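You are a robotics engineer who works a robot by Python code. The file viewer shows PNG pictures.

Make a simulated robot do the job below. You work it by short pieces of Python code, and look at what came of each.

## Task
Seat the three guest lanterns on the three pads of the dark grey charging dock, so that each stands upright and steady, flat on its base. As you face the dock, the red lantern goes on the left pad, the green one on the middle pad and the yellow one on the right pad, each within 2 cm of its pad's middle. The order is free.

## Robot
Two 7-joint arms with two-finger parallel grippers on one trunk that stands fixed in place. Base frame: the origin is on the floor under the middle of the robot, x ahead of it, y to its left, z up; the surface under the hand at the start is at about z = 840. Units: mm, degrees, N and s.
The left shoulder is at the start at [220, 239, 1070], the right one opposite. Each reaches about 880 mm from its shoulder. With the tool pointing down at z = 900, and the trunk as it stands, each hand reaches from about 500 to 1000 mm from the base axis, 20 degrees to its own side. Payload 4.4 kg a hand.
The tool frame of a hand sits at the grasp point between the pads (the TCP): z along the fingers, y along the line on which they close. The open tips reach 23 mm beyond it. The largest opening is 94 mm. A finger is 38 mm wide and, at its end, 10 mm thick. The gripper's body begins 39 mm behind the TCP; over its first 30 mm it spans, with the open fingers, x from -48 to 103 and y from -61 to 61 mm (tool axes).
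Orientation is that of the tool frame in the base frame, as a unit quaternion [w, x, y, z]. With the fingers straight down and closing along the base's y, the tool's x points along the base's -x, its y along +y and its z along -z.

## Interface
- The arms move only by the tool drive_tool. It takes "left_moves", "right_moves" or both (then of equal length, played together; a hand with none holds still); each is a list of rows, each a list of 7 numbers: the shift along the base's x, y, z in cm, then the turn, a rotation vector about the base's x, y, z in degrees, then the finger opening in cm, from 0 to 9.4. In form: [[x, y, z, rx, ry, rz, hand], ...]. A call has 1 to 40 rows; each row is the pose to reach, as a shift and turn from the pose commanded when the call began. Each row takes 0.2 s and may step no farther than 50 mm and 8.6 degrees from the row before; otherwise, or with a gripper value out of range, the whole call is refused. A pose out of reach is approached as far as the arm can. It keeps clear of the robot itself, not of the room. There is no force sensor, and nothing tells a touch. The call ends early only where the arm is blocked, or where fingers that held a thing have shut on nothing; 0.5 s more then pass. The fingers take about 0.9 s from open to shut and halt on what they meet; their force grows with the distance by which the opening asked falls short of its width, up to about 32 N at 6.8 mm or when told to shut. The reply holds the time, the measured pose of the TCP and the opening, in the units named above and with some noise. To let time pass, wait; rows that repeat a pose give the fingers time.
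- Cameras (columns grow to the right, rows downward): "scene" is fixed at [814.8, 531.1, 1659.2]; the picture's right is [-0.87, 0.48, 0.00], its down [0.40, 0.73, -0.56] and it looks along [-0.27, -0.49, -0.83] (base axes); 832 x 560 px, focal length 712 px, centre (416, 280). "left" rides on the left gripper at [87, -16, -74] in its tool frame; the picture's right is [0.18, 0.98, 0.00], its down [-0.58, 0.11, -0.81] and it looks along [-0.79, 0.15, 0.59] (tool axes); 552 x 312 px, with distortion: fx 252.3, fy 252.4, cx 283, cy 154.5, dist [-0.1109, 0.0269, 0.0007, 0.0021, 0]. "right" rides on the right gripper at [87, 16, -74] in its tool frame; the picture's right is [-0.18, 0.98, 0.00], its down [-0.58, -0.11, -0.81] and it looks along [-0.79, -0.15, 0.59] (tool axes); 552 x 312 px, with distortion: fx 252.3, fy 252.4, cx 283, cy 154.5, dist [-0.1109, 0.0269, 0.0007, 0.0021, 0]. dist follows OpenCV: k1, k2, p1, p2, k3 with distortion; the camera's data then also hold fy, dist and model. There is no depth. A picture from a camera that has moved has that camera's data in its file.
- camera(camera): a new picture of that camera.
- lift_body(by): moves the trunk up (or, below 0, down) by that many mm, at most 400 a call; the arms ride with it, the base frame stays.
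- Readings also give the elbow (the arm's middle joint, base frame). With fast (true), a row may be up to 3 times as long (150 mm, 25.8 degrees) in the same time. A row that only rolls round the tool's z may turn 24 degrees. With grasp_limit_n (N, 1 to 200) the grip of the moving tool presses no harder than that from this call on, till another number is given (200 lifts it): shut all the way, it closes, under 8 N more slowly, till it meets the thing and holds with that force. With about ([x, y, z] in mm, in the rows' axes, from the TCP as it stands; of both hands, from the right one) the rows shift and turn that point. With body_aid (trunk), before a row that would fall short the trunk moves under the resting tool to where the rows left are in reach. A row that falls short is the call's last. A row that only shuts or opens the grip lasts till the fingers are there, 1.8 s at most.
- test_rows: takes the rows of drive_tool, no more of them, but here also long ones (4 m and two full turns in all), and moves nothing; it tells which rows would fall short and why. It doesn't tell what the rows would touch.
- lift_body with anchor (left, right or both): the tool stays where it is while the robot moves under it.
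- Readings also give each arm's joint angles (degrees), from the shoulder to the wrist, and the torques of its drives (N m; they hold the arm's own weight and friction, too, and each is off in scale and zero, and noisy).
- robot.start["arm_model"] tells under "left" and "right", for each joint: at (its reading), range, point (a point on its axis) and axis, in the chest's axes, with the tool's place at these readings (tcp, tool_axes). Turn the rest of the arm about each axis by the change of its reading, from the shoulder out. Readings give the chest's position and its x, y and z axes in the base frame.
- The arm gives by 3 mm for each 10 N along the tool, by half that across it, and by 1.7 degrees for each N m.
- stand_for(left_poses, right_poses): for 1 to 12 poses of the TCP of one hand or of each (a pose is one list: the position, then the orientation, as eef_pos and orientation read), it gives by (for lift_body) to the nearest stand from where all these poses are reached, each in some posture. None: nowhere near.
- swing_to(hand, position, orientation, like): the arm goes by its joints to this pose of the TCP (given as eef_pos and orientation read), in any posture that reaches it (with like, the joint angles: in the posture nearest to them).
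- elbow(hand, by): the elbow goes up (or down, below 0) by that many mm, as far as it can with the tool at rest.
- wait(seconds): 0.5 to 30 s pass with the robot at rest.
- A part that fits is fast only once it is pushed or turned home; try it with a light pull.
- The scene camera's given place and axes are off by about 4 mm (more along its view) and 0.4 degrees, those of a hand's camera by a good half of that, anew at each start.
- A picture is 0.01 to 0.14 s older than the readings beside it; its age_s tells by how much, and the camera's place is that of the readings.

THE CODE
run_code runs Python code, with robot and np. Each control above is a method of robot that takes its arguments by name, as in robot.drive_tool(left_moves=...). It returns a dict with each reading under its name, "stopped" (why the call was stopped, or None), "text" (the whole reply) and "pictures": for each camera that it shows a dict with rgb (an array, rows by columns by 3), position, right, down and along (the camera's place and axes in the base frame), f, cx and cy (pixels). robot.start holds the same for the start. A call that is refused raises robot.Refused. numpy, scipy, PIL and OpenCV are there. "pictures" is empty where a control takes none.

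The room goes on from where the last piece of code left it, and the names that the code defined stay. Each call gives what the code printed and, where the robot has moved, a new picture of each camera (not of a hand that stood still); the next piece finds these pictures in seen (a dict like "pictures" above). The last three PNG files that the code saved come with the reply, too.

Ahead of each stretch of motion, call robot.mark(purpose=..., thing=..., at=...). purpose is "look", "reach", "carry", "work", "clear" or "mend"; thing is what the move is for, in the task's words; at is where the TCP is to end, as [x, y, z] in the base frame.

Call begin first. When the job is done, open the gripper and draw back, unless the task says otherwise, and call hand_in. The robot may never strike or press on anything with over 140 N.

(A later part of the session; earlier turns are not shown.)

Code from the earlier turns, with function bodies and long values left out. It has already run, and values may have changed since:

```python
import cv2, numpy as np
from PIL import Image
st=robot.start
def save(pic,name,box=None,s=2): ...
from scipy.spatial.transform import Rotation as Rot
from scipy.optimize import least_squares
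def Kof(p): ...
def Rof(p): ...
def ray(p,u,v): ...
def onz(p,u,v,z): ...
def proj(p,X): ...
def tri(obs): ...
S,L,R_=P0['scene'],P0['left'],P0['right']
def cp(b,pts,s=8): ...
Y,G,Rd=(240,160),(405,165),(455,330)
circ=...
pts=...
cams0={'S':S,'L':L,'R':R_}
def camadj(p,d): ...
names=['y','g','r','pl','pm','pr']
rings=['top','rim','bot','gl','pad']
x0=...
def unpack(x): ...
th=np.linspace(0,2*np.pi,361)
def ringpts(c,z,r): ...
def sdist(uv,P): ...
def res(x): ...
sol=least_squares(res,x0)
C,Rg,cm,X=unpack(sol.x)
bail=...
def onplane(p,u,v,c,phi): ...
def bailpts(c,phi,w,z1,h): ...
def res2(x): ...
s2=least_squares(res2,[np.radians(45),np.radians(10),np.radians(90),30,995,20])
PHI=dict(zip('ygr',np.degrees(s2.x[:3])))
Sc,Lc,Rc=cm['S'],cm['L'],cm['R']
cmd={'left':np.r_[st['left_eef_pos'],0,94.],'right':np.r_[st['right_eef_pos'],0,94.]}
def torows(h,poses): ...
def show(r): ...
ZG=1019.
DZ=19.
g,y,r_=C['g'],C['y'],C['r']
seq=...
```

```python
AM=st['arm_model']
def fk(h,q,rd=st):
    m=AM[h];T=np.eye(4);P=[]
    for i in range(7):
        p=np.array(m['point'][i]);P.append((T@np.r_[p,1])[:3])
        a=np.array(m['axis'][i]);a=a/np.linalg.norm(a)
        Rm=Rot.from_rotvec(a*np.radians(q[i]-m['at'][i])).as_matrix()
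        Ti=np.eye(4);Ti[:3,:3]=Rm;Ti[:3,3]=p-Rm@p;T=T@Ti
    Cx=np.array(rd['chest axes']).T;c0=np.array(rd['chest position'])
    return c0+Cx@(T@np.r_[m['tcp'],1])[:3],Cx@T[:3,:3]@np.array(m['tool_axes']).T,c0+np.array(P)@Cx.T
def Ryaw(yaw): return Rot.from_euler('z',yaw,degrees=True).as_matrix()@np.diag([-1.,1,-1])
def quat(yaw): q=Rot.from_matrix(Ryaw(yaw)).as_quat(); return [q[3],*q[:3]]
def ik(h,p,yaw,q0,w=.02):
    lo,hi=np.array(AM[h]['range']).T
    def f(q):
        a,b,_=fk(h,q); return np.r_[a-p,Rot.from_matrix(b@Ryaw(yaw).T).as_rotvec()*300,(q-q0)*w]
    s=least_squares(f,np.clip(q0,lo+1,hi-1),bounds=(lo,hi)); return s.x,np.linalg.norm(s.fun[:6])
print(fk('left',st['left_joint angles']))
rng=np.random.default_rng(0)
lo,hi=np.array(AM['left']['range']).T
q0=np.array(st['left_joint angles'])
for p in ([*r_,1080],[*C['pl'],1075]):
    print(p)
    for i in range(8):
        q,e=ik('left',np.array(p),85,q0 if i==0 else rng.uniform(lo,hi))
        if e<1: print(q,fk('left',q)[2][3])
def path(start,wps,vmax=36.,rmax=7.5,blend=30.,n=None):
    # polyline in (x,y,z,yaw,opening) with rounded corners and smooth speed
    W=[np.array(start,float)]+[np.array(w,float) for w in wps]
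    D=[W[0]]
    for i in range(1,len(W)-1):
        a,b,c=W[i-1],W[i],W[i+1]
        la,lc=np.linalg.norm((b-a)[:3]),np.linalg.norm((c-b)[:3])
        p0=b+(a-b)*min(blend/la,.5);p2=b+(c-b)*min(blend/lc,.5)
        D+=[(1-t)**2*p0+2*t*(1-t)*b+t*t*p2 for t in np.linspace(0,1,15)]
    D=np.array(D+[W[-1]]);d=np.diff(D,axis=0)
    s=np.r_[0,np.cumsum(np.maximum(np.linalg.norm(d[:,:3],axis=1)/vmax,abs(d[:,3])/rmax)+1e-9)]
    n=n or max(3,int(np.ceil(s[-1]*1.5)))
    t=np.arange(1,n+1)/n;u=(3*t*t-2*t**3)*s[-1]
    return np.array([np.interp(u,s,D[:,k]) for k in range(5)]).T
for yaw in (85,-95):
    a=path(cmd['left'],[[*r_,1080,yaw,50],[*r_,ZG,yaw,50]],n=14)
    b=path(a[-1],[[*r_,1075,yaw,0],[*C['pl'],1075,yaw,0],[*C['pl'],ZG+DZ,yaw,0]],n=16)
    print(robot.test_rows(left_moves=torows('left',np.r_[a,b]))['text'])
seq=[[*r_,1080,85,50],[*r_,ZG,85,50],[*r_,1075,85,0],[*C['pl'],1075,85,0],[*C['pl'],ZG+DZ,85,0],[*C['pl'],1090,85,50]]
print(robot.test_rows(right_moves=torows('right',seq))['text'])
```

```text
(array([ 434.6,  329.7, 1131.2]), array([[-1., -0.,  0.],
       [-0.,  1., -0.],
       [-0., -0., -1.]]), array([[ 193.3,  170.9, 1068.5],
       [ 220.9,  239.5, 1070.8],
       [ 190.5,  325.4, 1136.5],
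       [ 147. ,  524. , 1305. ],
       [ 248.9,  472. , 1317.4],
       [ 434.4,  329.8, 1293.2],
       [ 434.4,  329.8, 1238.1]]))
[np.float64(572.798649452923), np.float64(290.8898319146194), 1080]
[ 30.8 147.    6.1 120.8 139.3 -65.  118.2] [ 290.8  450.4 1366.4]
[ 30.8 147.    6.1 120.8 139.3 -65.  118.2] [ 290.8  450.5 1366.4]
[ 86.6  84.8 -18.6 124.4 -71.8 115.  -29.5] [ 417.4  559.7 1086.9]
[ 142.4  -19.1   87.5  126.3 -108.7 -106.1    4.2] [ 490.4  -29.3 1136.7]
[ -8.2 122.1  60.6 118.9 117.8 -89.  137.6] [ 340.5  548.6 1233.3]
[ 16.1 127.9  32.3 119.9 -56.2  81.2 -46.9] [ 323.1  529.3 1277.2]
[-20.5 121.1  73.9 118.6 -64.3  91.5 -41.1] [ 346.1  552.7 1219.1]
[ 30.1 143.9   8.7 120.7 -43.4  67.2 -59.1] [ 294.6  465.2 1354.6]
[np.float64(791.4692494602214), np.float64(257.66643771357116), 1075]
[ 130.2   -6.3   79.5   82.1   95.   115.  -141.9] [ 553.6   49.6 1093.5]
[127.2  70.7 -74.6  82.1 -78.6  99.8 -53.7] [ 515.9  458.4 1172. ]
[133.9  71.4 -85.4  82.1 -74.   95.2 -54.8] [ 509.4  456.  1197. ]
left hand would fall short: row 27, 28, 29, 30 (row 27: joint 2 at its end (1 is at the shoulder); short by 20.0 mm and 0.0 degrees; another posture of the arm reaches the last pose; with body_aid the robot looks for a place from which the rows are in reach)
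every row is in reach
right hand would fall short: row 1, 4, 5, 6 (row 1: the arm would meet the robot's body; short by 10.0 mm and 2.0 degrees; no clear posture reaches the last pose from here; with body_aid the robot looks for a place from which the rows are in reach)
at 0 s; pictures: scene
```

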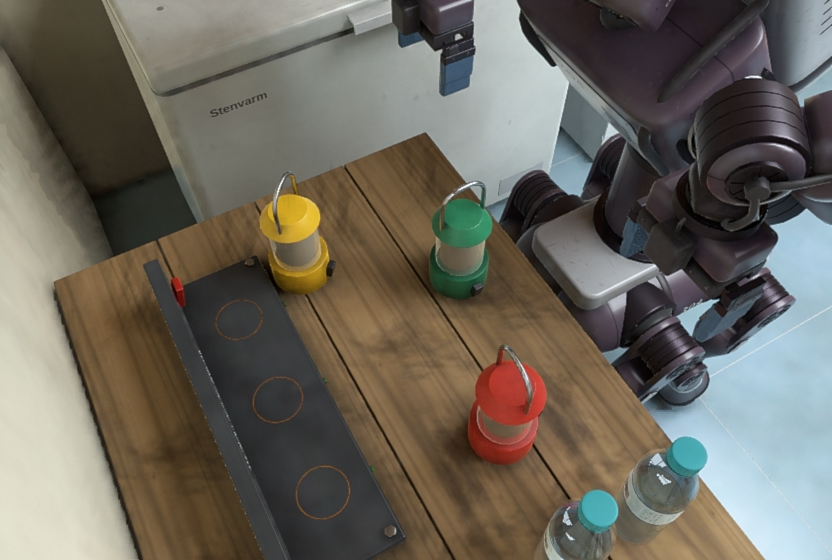

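```python
def go(h,poses,**kw):
    r=robot.drive_tool(**{h+'_moves':torows(h,poses)},**kw)
    cmd[h]=np.array(poses[-1],float); show(r)
    if r['stopped']: print(r['text'])
    return r
a=path(cmd['right'],[[*g,1075,PHI['g'],50],[*g,ZG,PHI['g'],45]],blend=25)
print(a)
t=robot.test_rows(right_moves=torows('right',a))['text'];print(t)
if 'every row' in t:
    robot.mark(purpose='reach',thing='green lantern',at=[*map(float,g),ZG])
    rd=go('right',a)
```

```text
[[ 453.7  -81.6 1094.3    0.1   92. ]
 [ 459.4  -63.2 1091.9    0.4   86.8]
 [ 467.6  -36.5 1088.4    0.9   79.3]
 [ 477.3   -4.9 1084.3    1.4   70.3]
 [ 487.5   28.3 1080.     1.9   60.8]
 [ 496.8   58.6 1071.5    2.4   51.8]
 [ 499.3   66.5 1045.7    2.6   47.4]
 [ 499.3   66.5 1026.2    2.6   45.6]
 [ 499.3   66.5 1019.     2.6   45. ]]
every row is in reach
stopped None
left [433.1, 328.5, 1130.1] [-0.001, 0.001, 1.0, 0.001] 93.9 [80.9, 141.4, -21.5, 137.5, 139.3, -84.1, 37.4] [1.46, 9.31, 5.2, -6.64, 0.0, -0.01, 0.03] [145.1, 521.2, 1305.7]
right [500.5, 68.3, 1019.0] [0.0, -0.021, 1.0, 0.0] 44.3 [127.5, 37.0, -65.8, 119.3, 101.7, -96.8, 109.2] [23.21, 4.39, 11.15, -3.04, 0.03, -0.03, -0.22] [595.4, -262.5, 1134.4]
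at 2 s; pictures: scene, right
```

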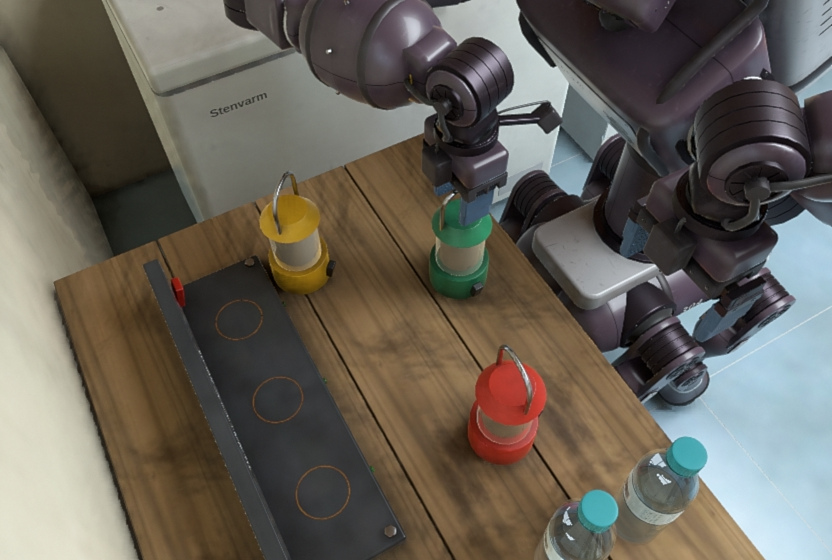

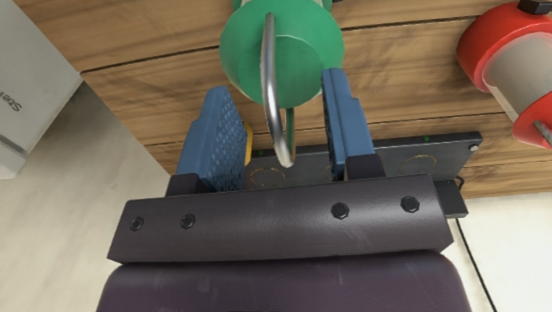

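```python
def overlay(p,items,name,s=3,box=None):
    im=cv2.resize(np.ascontiguousarray(p['rgb']),None,fx=s,fy=s,interpolation=cv2.INTER_CUBIC)
    for Xs in items:
        for u,v in proj(p,Xs)[::3]:
            if abs(u)<2000 and abs(v)<2000: cv2.circle(im,(int((u+.5)*s),int((v+.5)*s)),1,(255,0,255),-1)
    if box: im=im[box[1]*s:box[3]*s,box[0]*s:box[2]*s]
    Image.fromarray(im).save(name)
def model(c,phi,dz=0): return [ringpts(c,*Rg[k])+[0,0,dz] for k in('top','rim','bot')]+[bailpts(c,np.radians(phi),*s2.x[3:])+[0,0,dz]]
overlay(seen['right'],model(g,PHI['g'])+model(r_,PHI['r'])+[ringpts(C[k],*Rg['pad']) for k in('pl','pm','pr')],'a.png')
print(seen['right']['position'])
```

```text
[ 413.5   80.3 1095. ]
at 2 s; pictures: a.png
```

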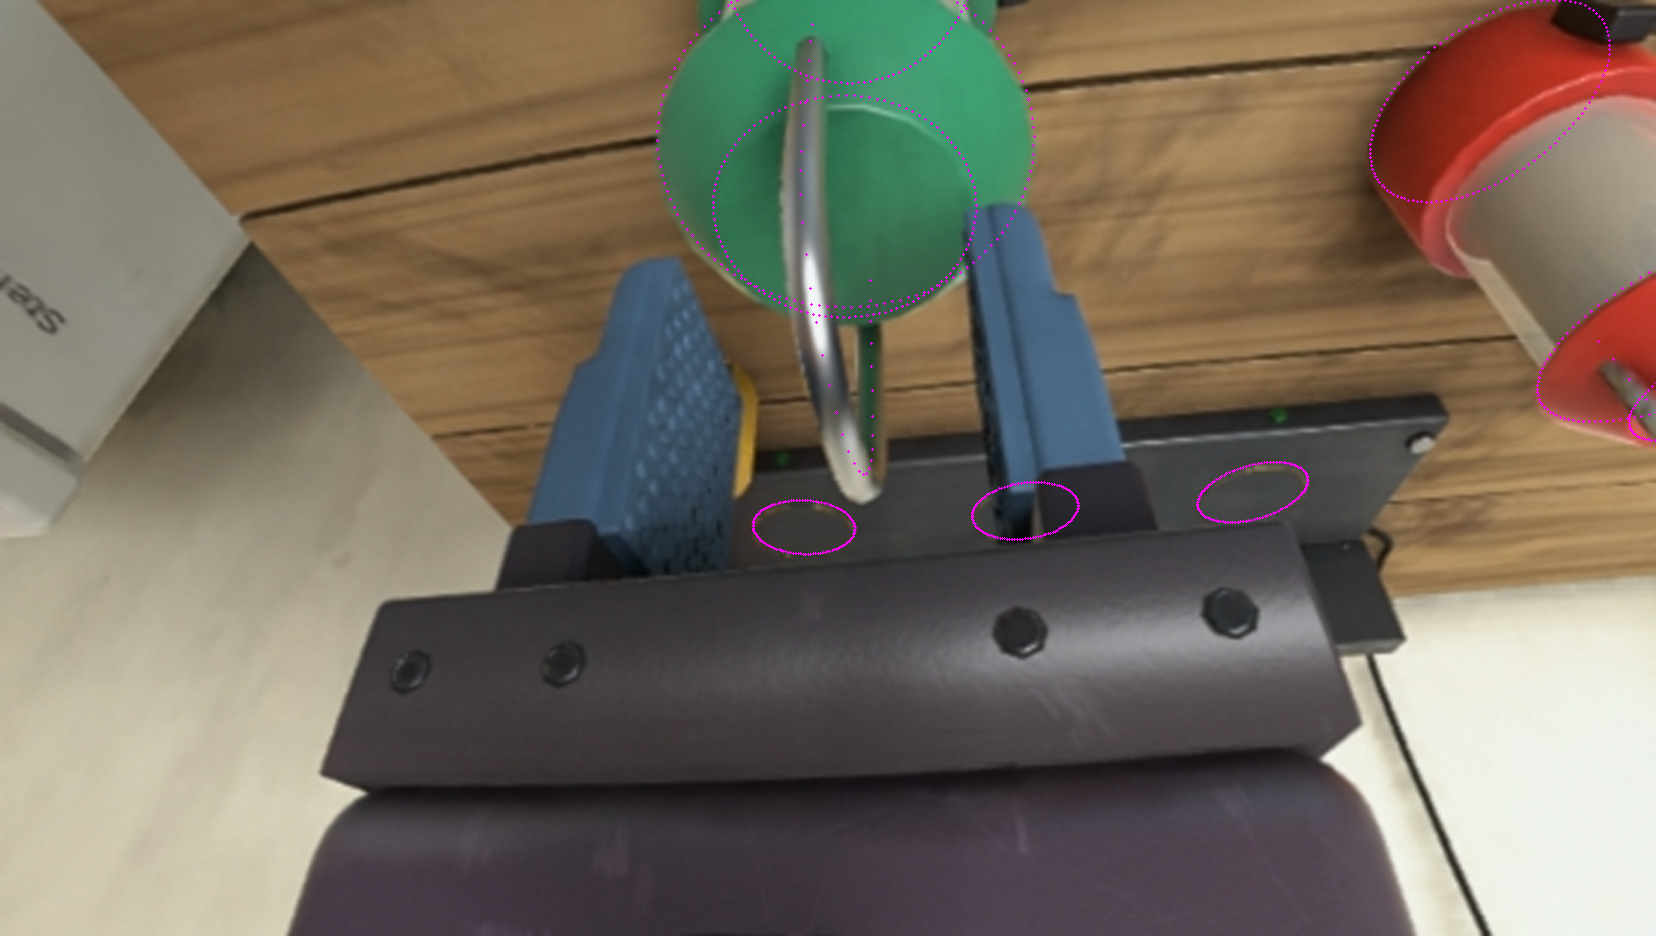

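```python
robot.mark(purpose='reach',thing='green lantern',at=[500.,66.5,ZG])
p=cmd['right']+[0,-1.5,0,0,0];p[4]=0
rd=go('right',[p])
if rd['right_width']>9:
    rd=robot.wait(seconds=0.5);show(rd)
```

```text
stopped None
left [433.0, 328.6, 1130.2] [-0.001, 0.001, 1.0, 0.001] 93.9 [80.9, 141.4, -21.5, 137.5, 139.3, -84.1, 37.4] [1.2, 9.64, 5.36, -6.75, -0.02, -0.02, 0.04] [145.1, 521.2, 1305.7]
right [499.4, 66.7, 1018.5] [-0.001, -0.021, 1.0, 0.0] 5.8 [127.5, 37.1, -65.7, 119.5, 101.7, -96.8, 109.4] [23.66, 5.43, 11.25, -2.45, -0.02, -0.06, -0.28] [598.1, -260.9, 1134.8]
at 3 s; pictures: scene, right
```

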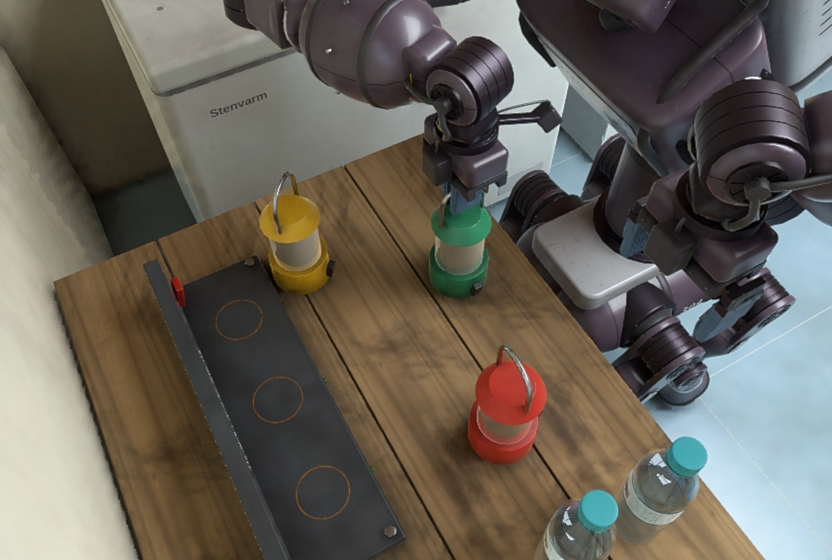

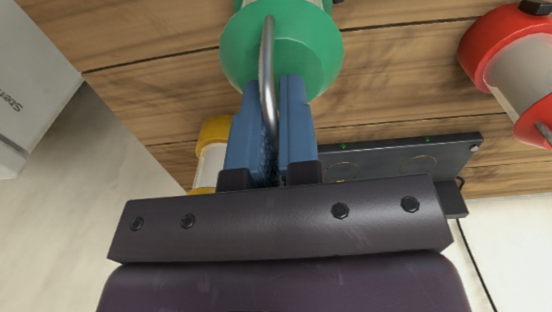

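```python
grip_g=seen['right']
c=cmd['right'];off=c[:2]-g
tgt=C['pm']+off
a=path(c,[[c[0],c[1],1070,c[3],0],[*tgt,1070,c[3],0],[*tgt,1050,c[3],0]],vmax=34,blend=30)
t=robot.test_rows(right_moves=torows('right',a))['text'];print(len(a),t)
if 'every row' in t:
    robot.mark(purpose='carry',thing='green lantern',at=[*map(float,C['pm']),ZG+DZ])
    rd=go('right',a)
```

```text
16 every row is in reach
stopped stopped in row 7 (right hand): the held thing left the tool; the commanded pose is now the measured one
left [432.9, 328.8, 1131.1] [0.0, 0.001, 1.0, 0.001] 93.9 [80.3, 141.1, -21.5, 137.5, 139.0, -83.9, 37.5] [0.97, 9.22, 5.1, -6.57, -0.12, 0.1, 0.09] [147.0, 522.7, 1304.6]
right [597.0, 84.5, 1069.9] [0.0, -0.021, 1.0, -0.001] 0.1 [132.8, 37.4, -67.9, 100.1, 104.0, -98.8, 91.5] [24.82, 6.83, 11.46, -2.67, -0.18, 0.2, -0.12] [588.6, -253.4, 1173.5]
clock: 5.3
left_eef_pos: [432.9, 328.8, 1131.1]
left_orientation: [0.0, 0.001, 1.0, 0.001]
left_width: 93.9
left_joint angles: [80.3, 141.1, -21.5, 137.5, 139.0, -83.9, 37.5]
left_joint torques: [0.97, 9.22, 5.1, -6.57, -0.12, 0.1, 0.09]
left_elbow: [147.0, 522.7, 1304.6]
right_eef_pos: [597.0, 84.5, 1069.9]
right_orientation: [0.0, -0.021, 1.0, -0.001]
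right_width: 0.1
right_joint angles: [132.8, 37.4, -67.9, 100.1, 104.0, -98.8, 91.5]
right_joint torques: [24.82, 6.83, 11.46, -2.67, -0.18, 0.2, -0.12]
right_elbow: [588.6, -253.4, 1173.5]
right joints allow a turn about the tool's z of: [80.0, -260.0]
trunk travel left (down, up): [-89.0, 300.0]
chest position: [174.9, 0.4, 1079.9]
chest axes: [[0.8304, 0.0, -0.5572], [0.0, 1.0, 0.0], [0.5572, 0.0, 0.8304]]
stopped in row 7 (right hand): the held thing left the tool; the commanded pose is now the measured one
at 5 s; pictures: scene, right
```

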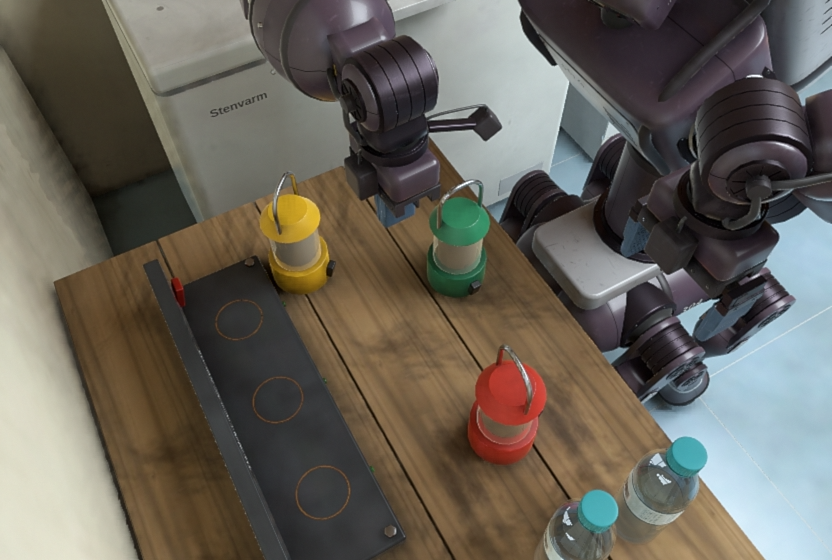

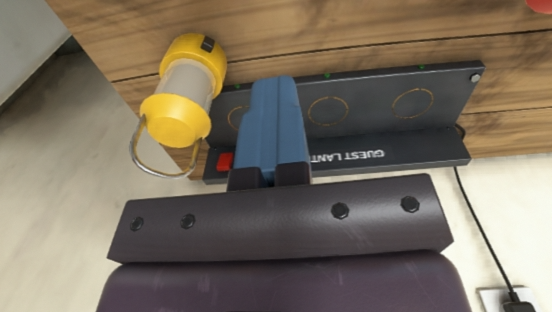

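```python
cmd['right']=np.r_[rd['right_eef_pos'],2.45,0]
after=dict(seen)
b=(200,0,350,200)
im=np.hstack([p['rgb'][b[1]:b[3],b[0]:b[2]] for p in (grip_g,after['right'])])
save(im,'a.png',s=6)
b=(405,165,515,315)
im=np.hstack([p['rgb'][b[1]:b[3],b[0]:b[2]] for p in (S,after['scene'])])
save(im,'b.png',s=8)
save(after['scene'],'c.png',(300,20,520,240),6)
```

```text
at 5 s; pictures: a.png, b.png, c.png
```

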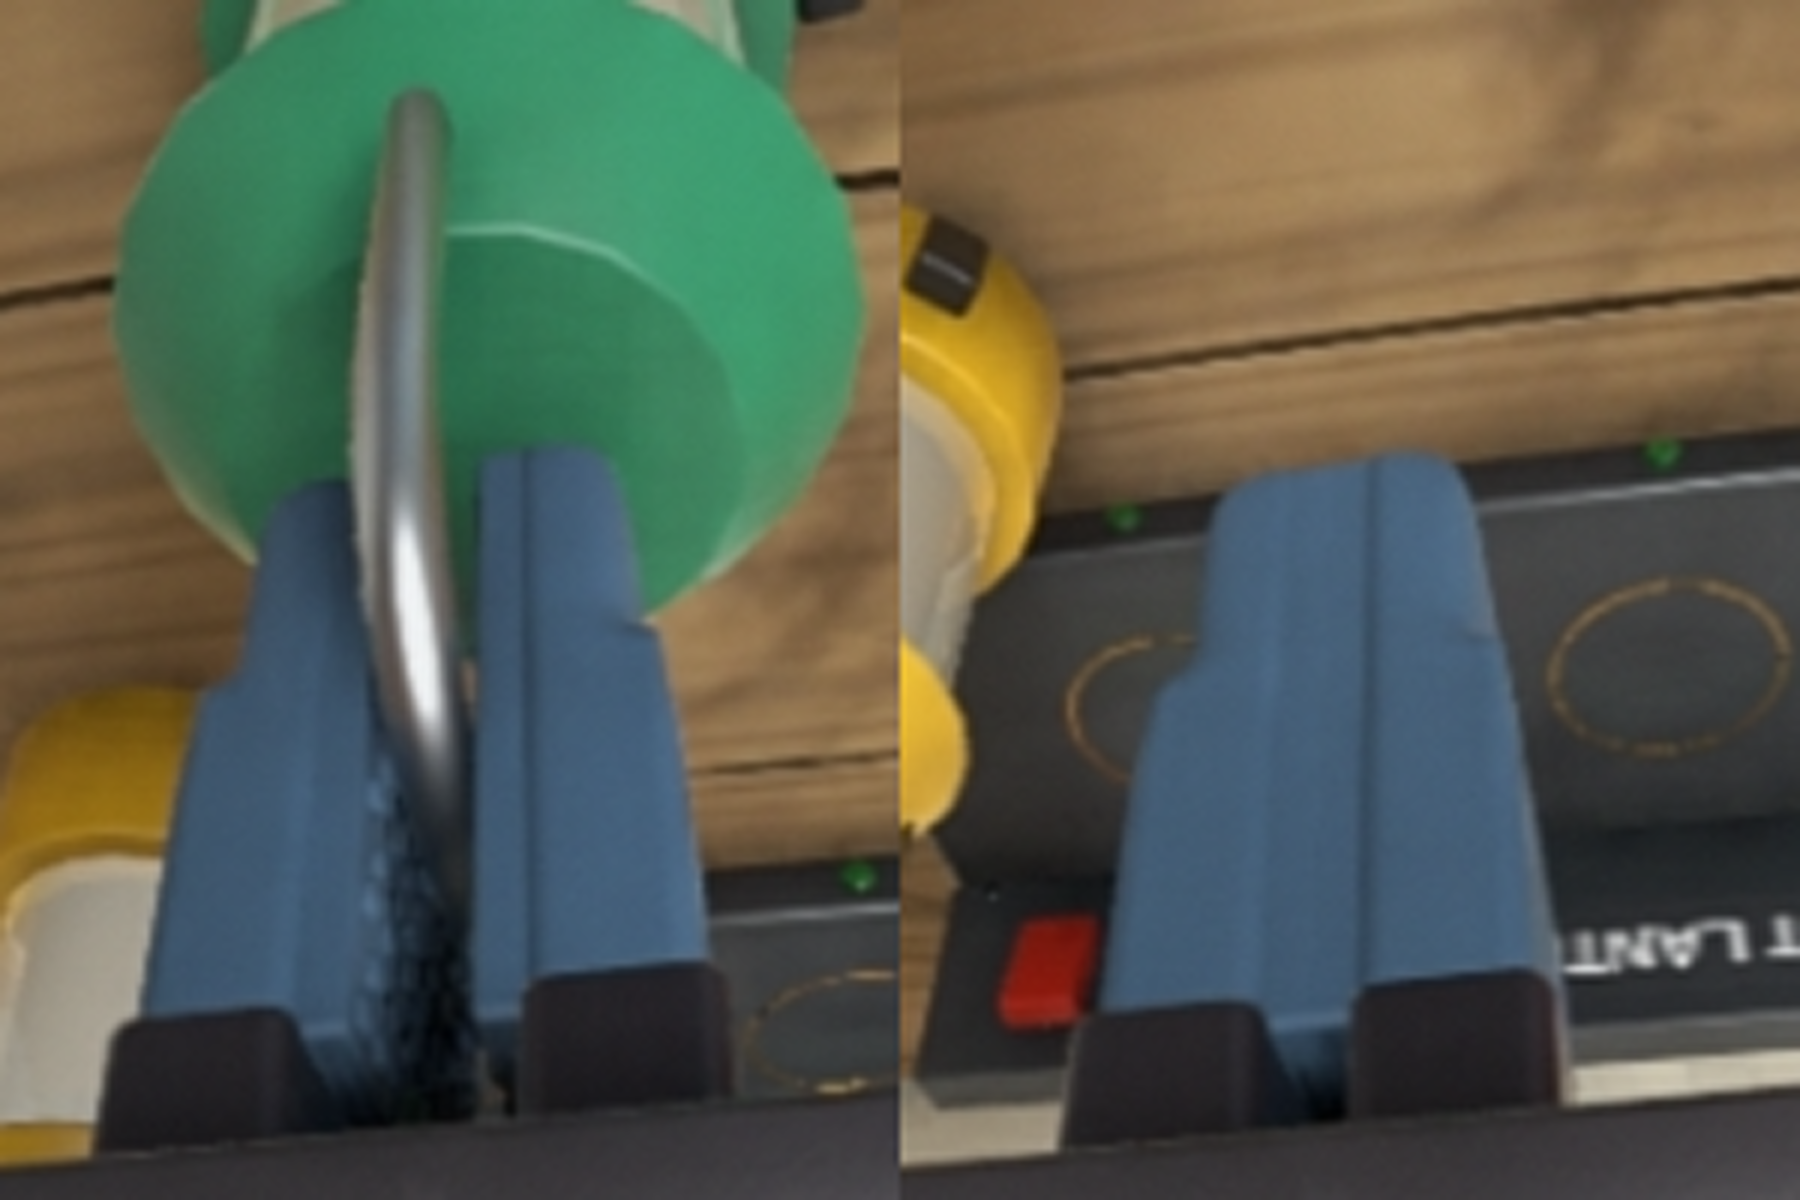

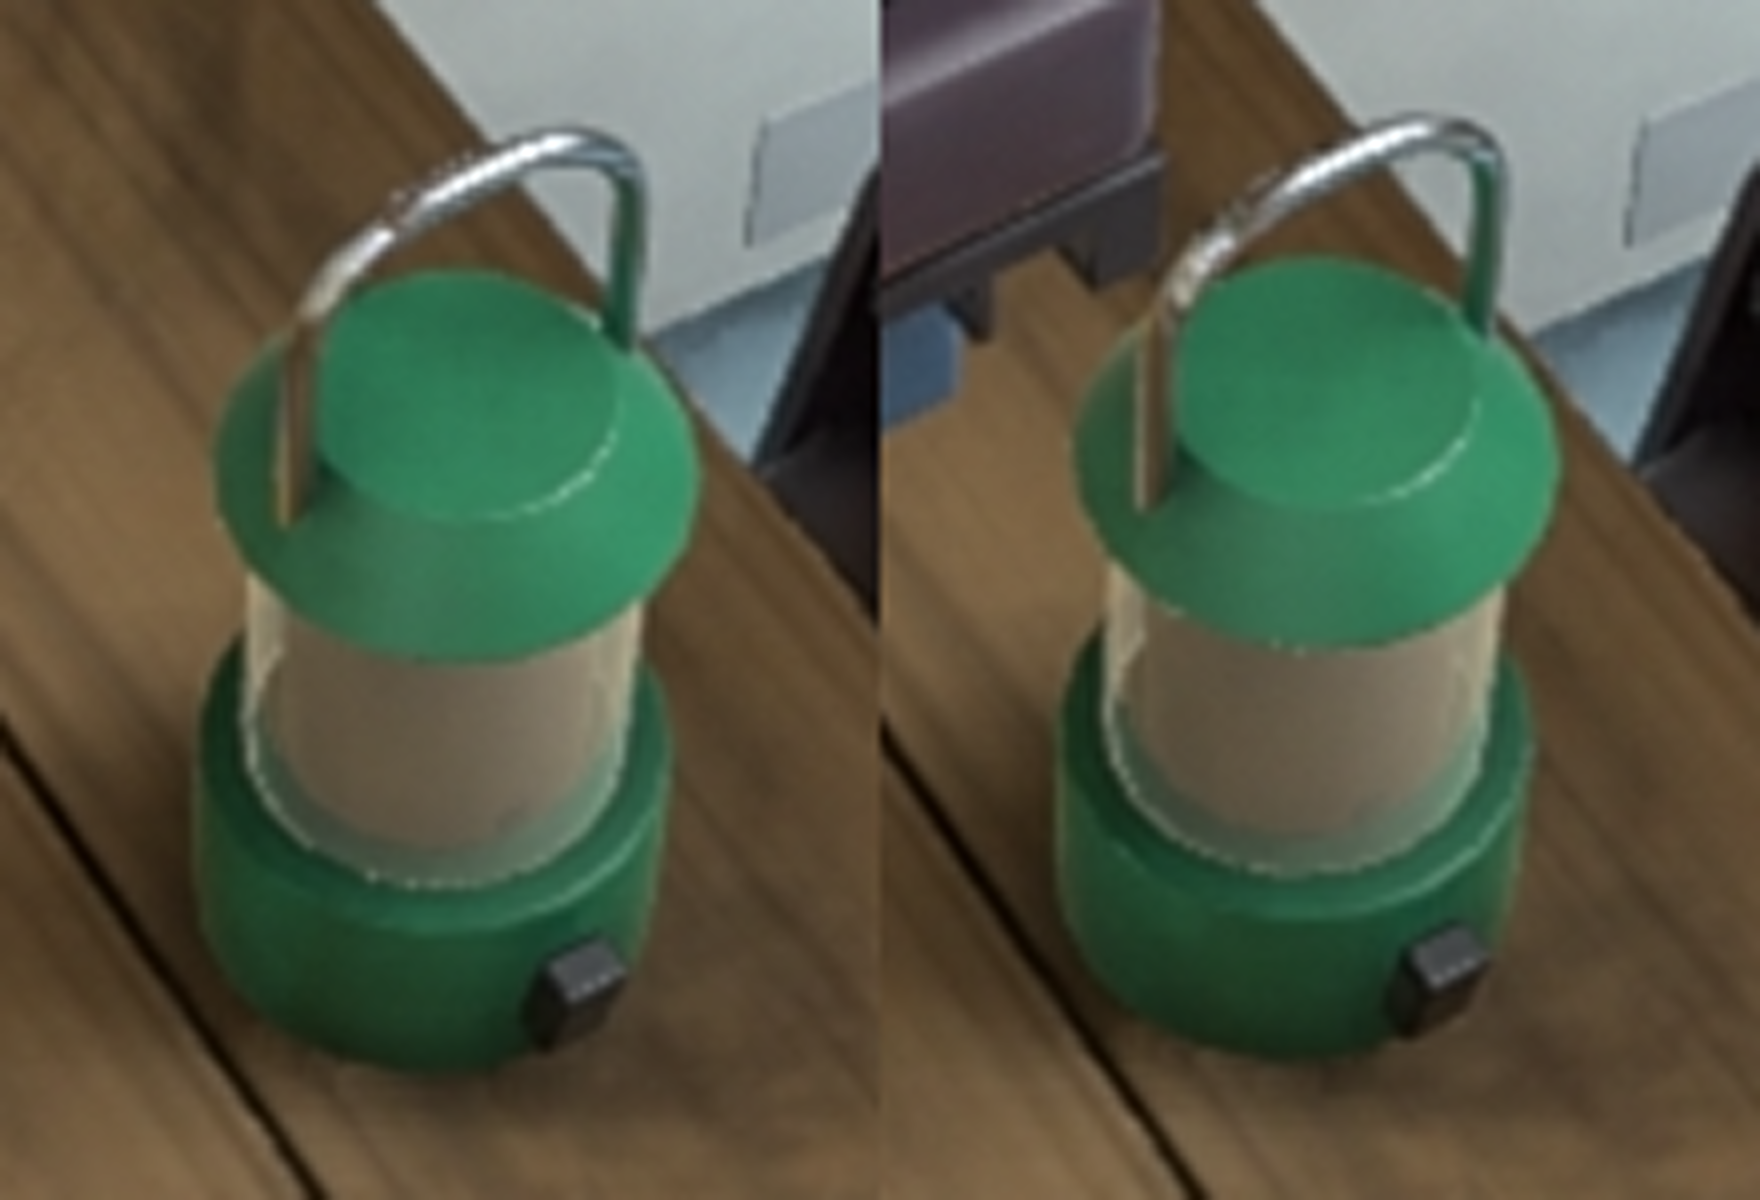

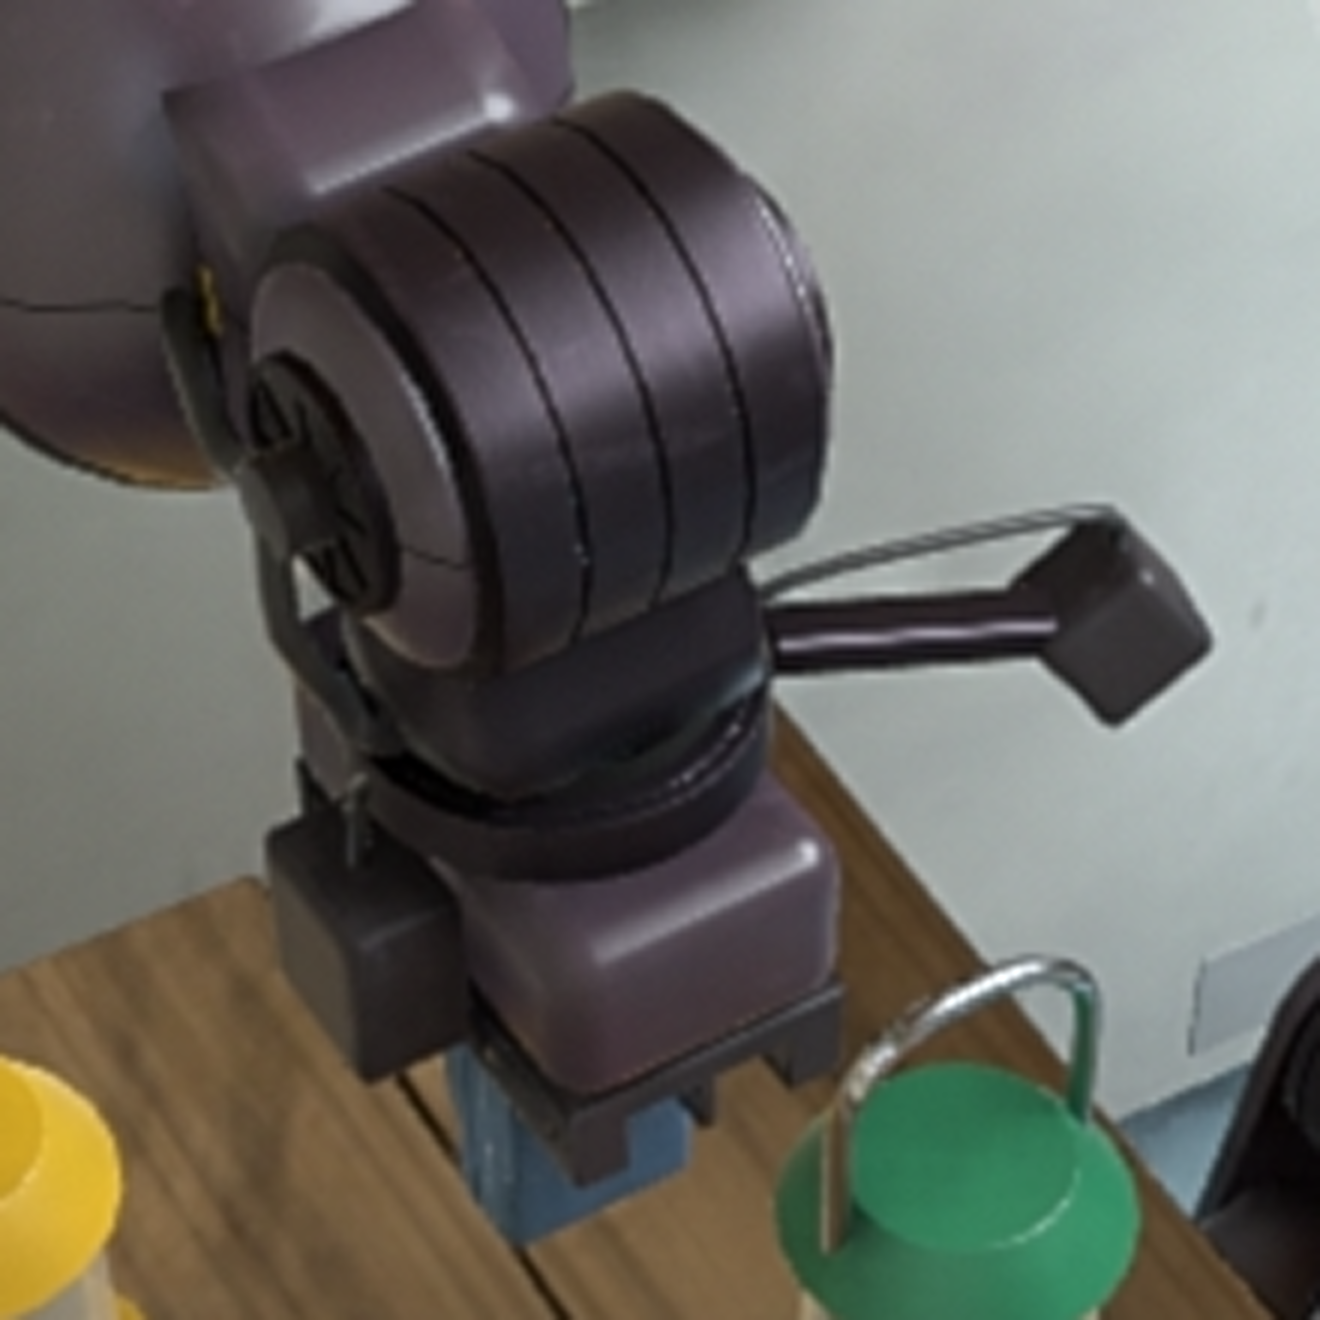

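```python
print(rd['pictures'].keys(),grip_g['age_s'],grip_g['position'],[k for k in after['right']])
if rd['pictures']: print(np.array_equal(rd['pictures']['right']['rgb'],after['right']['rgb']))
g2=g+(onz(Sc,462.5-21/8,214-13/8,973.3)-onz(Sc,462.5,214,973.3))[:2];print(g2)
def Rside(az,pitch):
    # tool z heading az, pitched down by pitch; tool x (camera side) up
    a,p=np.radians([az,pitch]);z=np.array([np.cos(a)*np.cos(p),np.sin(a)*np.cos(p),-np.sin(p)])
    x=np.array([np.cos(a)*np.sin(p),np.sin(a)*np.sin(p),np.cos(p)]);return np.c_[x,np.cross(z,x),z]
def ikR(h,p,Rm,q0,w=.02,rdd=None):
    lo,hi=np.array(AM[h]['range']).T
    def f(q):
        a,b,_=fk(h,q,rdd or rd); return np.r_[a-p,Rot.from_matrix(b@Rm.T).as_rotvec()*300,(q-q0)*w]
    s=least_squares(f,np.clip(q0,lo+1,hi-1),bounds=(lo,hi),max_nfev=60); return s.x,np.linalg.norm(s.fun[:6])
for h,nm,cs in (('right','g',[g2,C['pm']]),('right','y',[y,C['pr']]),('left','r',[r_,C['pl']])):
    for az in ((0,20,40,60,80) if h=='right' else (0,-20,-40)):
        q=np.array(rd[h+'_joint angles']);o=[]
        for c_,z in zip(cs,(920,940)):
            Rm=Rside(az,12);q,e=ikR(h,np.r_[c_,z]-10*Rm[:,2],Rm,q);o.append((q.round(0).tolist(),round(e,1),fk(h,q,rd)[2][3].round(0).tolist()))
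        print(nm,az,o)
```

```text
dict_keys([]) 0.045 [ 412.2   78.9 1094.2] ['position', 'right', 'down', 'along', 'f', 'cx', 'cy', 'fy', 'dist', 'model', 'age_s', 'rgb']
[500.8  62.7]
g 0 [([169.0, -3.0, -123.0, 133.0, 61.0, -98.0, -4.0], np.float64(0.0), [437.0, 13.0, 1283.0]), ([159.0, 6.0, -142.0, 90.0, 45.0, -64.0, -31.0], np.float64(0.0), [509.0, -47.0, 1253.0])]
g 20 [([49.0, 9.0, -55.0, 141.0, 140.0, 85.0, 35.0], np.float64(0.0), [312.0, -232.0, 704.0]), ([76.0, 7.0, -30.0, 97.0, 164.0, 60.0, 37.0], np.float64(0.0), [470.0, -179.0, 798.0])]
g 40 [([51.0, 19.0, -49.0, 144.0, 164.0, 72.0, 32.0], np.float64(7.1), [342.0, -295.0, 718.0]), ([156.0, 20.0, -147.0, 97.0, 164.0, 50.0, 172.0], np.float64(7.9), [543.0, -132.0, 1264.0])]
g 60 [([156.0, 23.0, -143.0, 144.0, 153.0, 84.0, 152.0], np.float64(0.5), [546.0, -154.0, 1270.0]), ([144.0, 35.0, -130.0, 93.0, 130.0, 34.0, 172.0], np.float64(0.0), [580.0, -240.0, 1210.0])]
g 80 [([45.0, 15.0, -23.0, 138.0, 53.0, -67.0, 161.0], np.float64(0.0), [313.0, -286.0, 707.0]), ([79.0, 10.0, -10.0, 81.0, 72.0, -63.0, 135.0], np.float64(0.0), [497.0, -199.0, 821.0])]
y 0 [([160.0, 21.0, -147.0, 127.0, 28.0, -85.0, -13.0], np.float64(0.0), [530.0, -139.0, 1290.0]), ([159.0, 21.0, -147.0, 107.0, 30.0, -69.0, -23.0], np.float64(0.0), [534.0, -138.0, 1282.0])]
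y 20 [([45.0, -19.0, -0.0, 130.0, -1.0, -63.0, 159.0], np.float64(0.0), [265.0, -85.0, 729.0]), ([63.0, -17.0, 7.0, 110.0, -4.0, -57.0, 163.0], np.float64(0.0), [361.0, -77.0, 763.0])]
y 40 [([108.0, 69.0, -92.0, 130.0, 164.0, 46.0, 105.0], np.float64(0.0), [512.0, -477.0, 1074.0]), ([124.0, 59.0, -104.0, 109.0, 164.0, 37.0, 119.0], np.float64(0.0), [558.0, -403.0, 1131.0])]
y 60 [([52.0, 19.0, -3.0, 121.0, 58.0, -63.0, 157.0], np.float64(0.0), [366.0, -314.0, 732.0]), ([67.0, 17.0, -4.0, 101.0, 59.0, -60.0, 152.0], np.float64(0.0), [451.0, -271.0, 777.0])]
y 80 [([79.0, 66.0, -52.0, 113.0, 129.0, -22.0, 122.0], np.float64(0.0), [466.0, -502.0, 966.0]), ([90.0, 53.0, -52.0, 90.0, 131.0, -32.0, 119.0], np.float64(0.0), [528.0, -423.0, 960.0])]
r 0 [([20.0, 68.0, -8.0, 144.0, 164.0, 58.0, 76.0], np.float64(45.9), [226.0, 582.0, 901.0]), ([146.0, 73.0, -144.0, 119.0, 164.0, 63.0, 143.0], np.float64(29.9), [489.0, 466.0, 1222.0])]
r -20 [([-41.0, 109.0, 38.0, 144.0, 142.0, 49.0, 125.0], np.float64(0.3), [282.0, 598.0, 1157.0]), ([-41.0, 136.0, 50.0, 109.0, 152.0, 37.0, 140.0], np.float64(0.0), [432.0, 504.0, 1186.0])]
r -40 [([58.0, 116.0, -62.0, 141.0, 103.0, 32.0, 158.0], np.float64(0.0), [275.0, 592.0, 1190.0]), ([88.0, 89.0, -69.0, 109.0, 116.0, 7.0, 152.0], np.float64(0.0), [402.0, 568.0, 1084.0])]
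at 5 s; pictures: none, as the robot has not moved
```

```python
ZG=1010.
def go(h,poses,**kw):
    r=robot.drive_tool(**{h+'_moves':torows(h,poses)},**kw)
    cmd[h]=np.array(poses[-1],float); print('clock',r['clock']); show(r)
    if r['stopped']:
        q=r[h+'_orientation'];Rm=Rot.from_quat([*q[1:],q[0]]).as_matrix()
        cmd[h][:4]=[*r[h+'_eef_pos'],np.degrees(np.arctan2(-Rm[1,0],-Rm[0,0]))]
    return r
c=cmd['right'].copy();c[4]=40
a=path(c,[[*g2,1068,2,40],[*g2,ZG,2,40]],blend=20,n=9)
t=robot.test_rows(right_moves=torows('right',a))['text'];print(t)
if 'every row' in t:
    robot.mark(purpose='mend',thing='green lantern',at=[*map(float,g2),ZG])
    rd=go('right',a)
    pic=robot.camera(camera='right')['pictures']['right']
    overlay(pic,model(g2,2),'a.png')
```

```text
every row is in reach
clock 7.5
stopped None
left [433.2, 328.8, 1131.1] [-0.001, 0.001, 1.0, 0.001] 93.9 [80.2, 141.0, -21.4, 137.5, 139.0, -83.9, 37.6] [1.29, 9.37, 5.45, -6.88, -0.1, 0.06, 0.09] [147.7, 522.6, 1306.8]
right [501.0, 63.8, 1010.2] [0.0, -0.017, 1.0, -0.001] 39.7 [129.1, 38.7, -69.8, 120.1, 101.9, -92.8, 108.7] [22.42, 5.88, 10.99, -2.96, -0.12, 0.07, -0.25] [590.9, -268.6, 1150.3]
at 8 s; pictures: scene, right, a.png
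```

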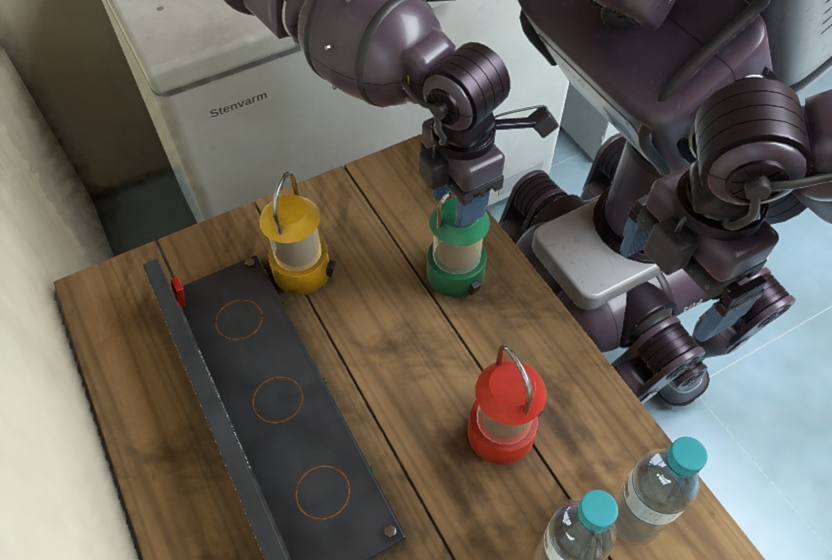

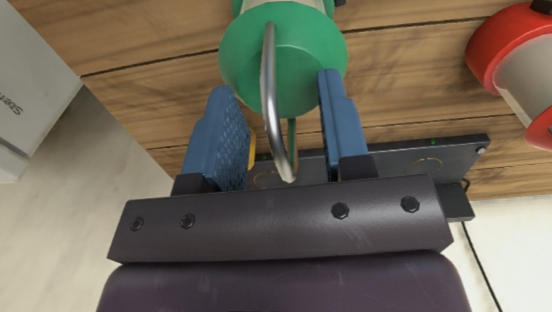

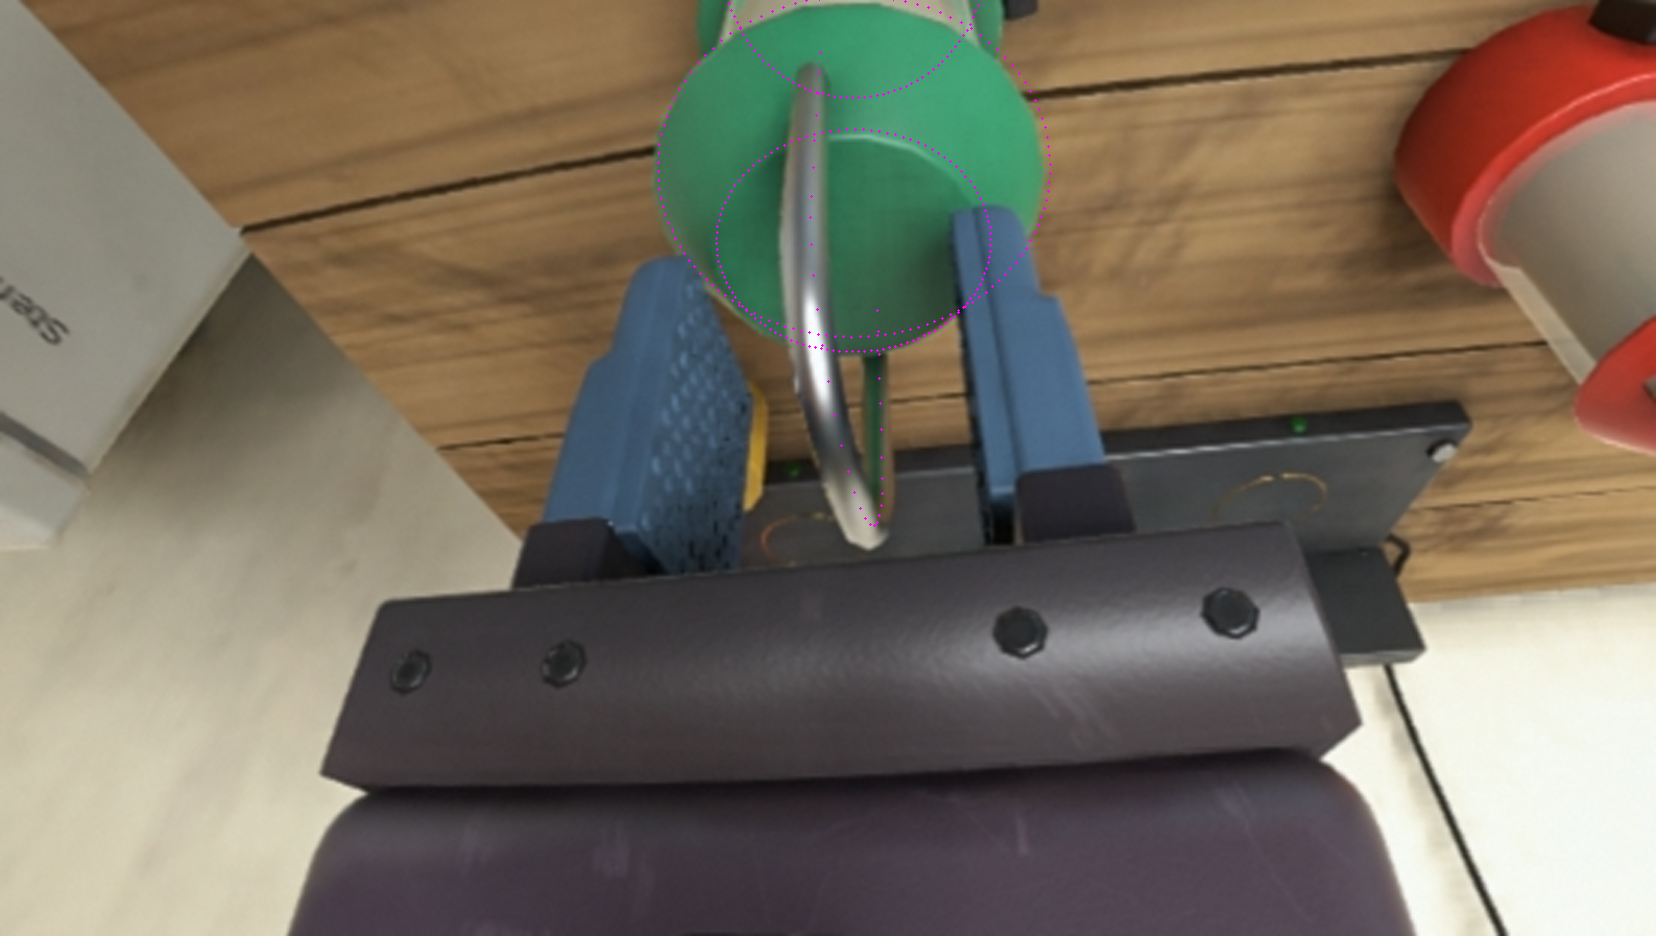

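```python
p=cmd['right'].copy();p[4]=0
rd=go('right',[p])
pics=[]
for i in range(2):
    q=robot.camera(camera='right');pics.append(q['pictures']['right']);print(q.get('clock'),q.get('right_width'))
b=(200,0,350,200)
save(np.hstack([p['rgb'][b[1]:b[3],b[0]:b[2]] for p in pics]),'a.png',s=6)
grip_g=pics[-1]
```

```text
clock 8.5
stopped None
left [433.0, 328.7, 1130.6] [-0.001, 0.001, 1.0, 0.001] 93.9 [80.2, 141.0, -21.4, 137.5, 139.0, -83.9, 37.6] [1.85, 10.23, 5.35, -6.86, -0.02, -0.04, 0.07] [147.7, 522.6, 1306.8]
right [501.0, 63.9, 1010.1] [0.0, -0.017, 1.0, -0.002] 5.7 [129.1, 38.7, -69.8, 120.1, 101.9, -92.8, 108.7] [23.45, 5.52, 10.99, -2.55, -0.02, -0.05, -0.2] [591.9, -271.2, 1146.8]
None None
None None
at 9 s; pictures: scene, right, a.png
```

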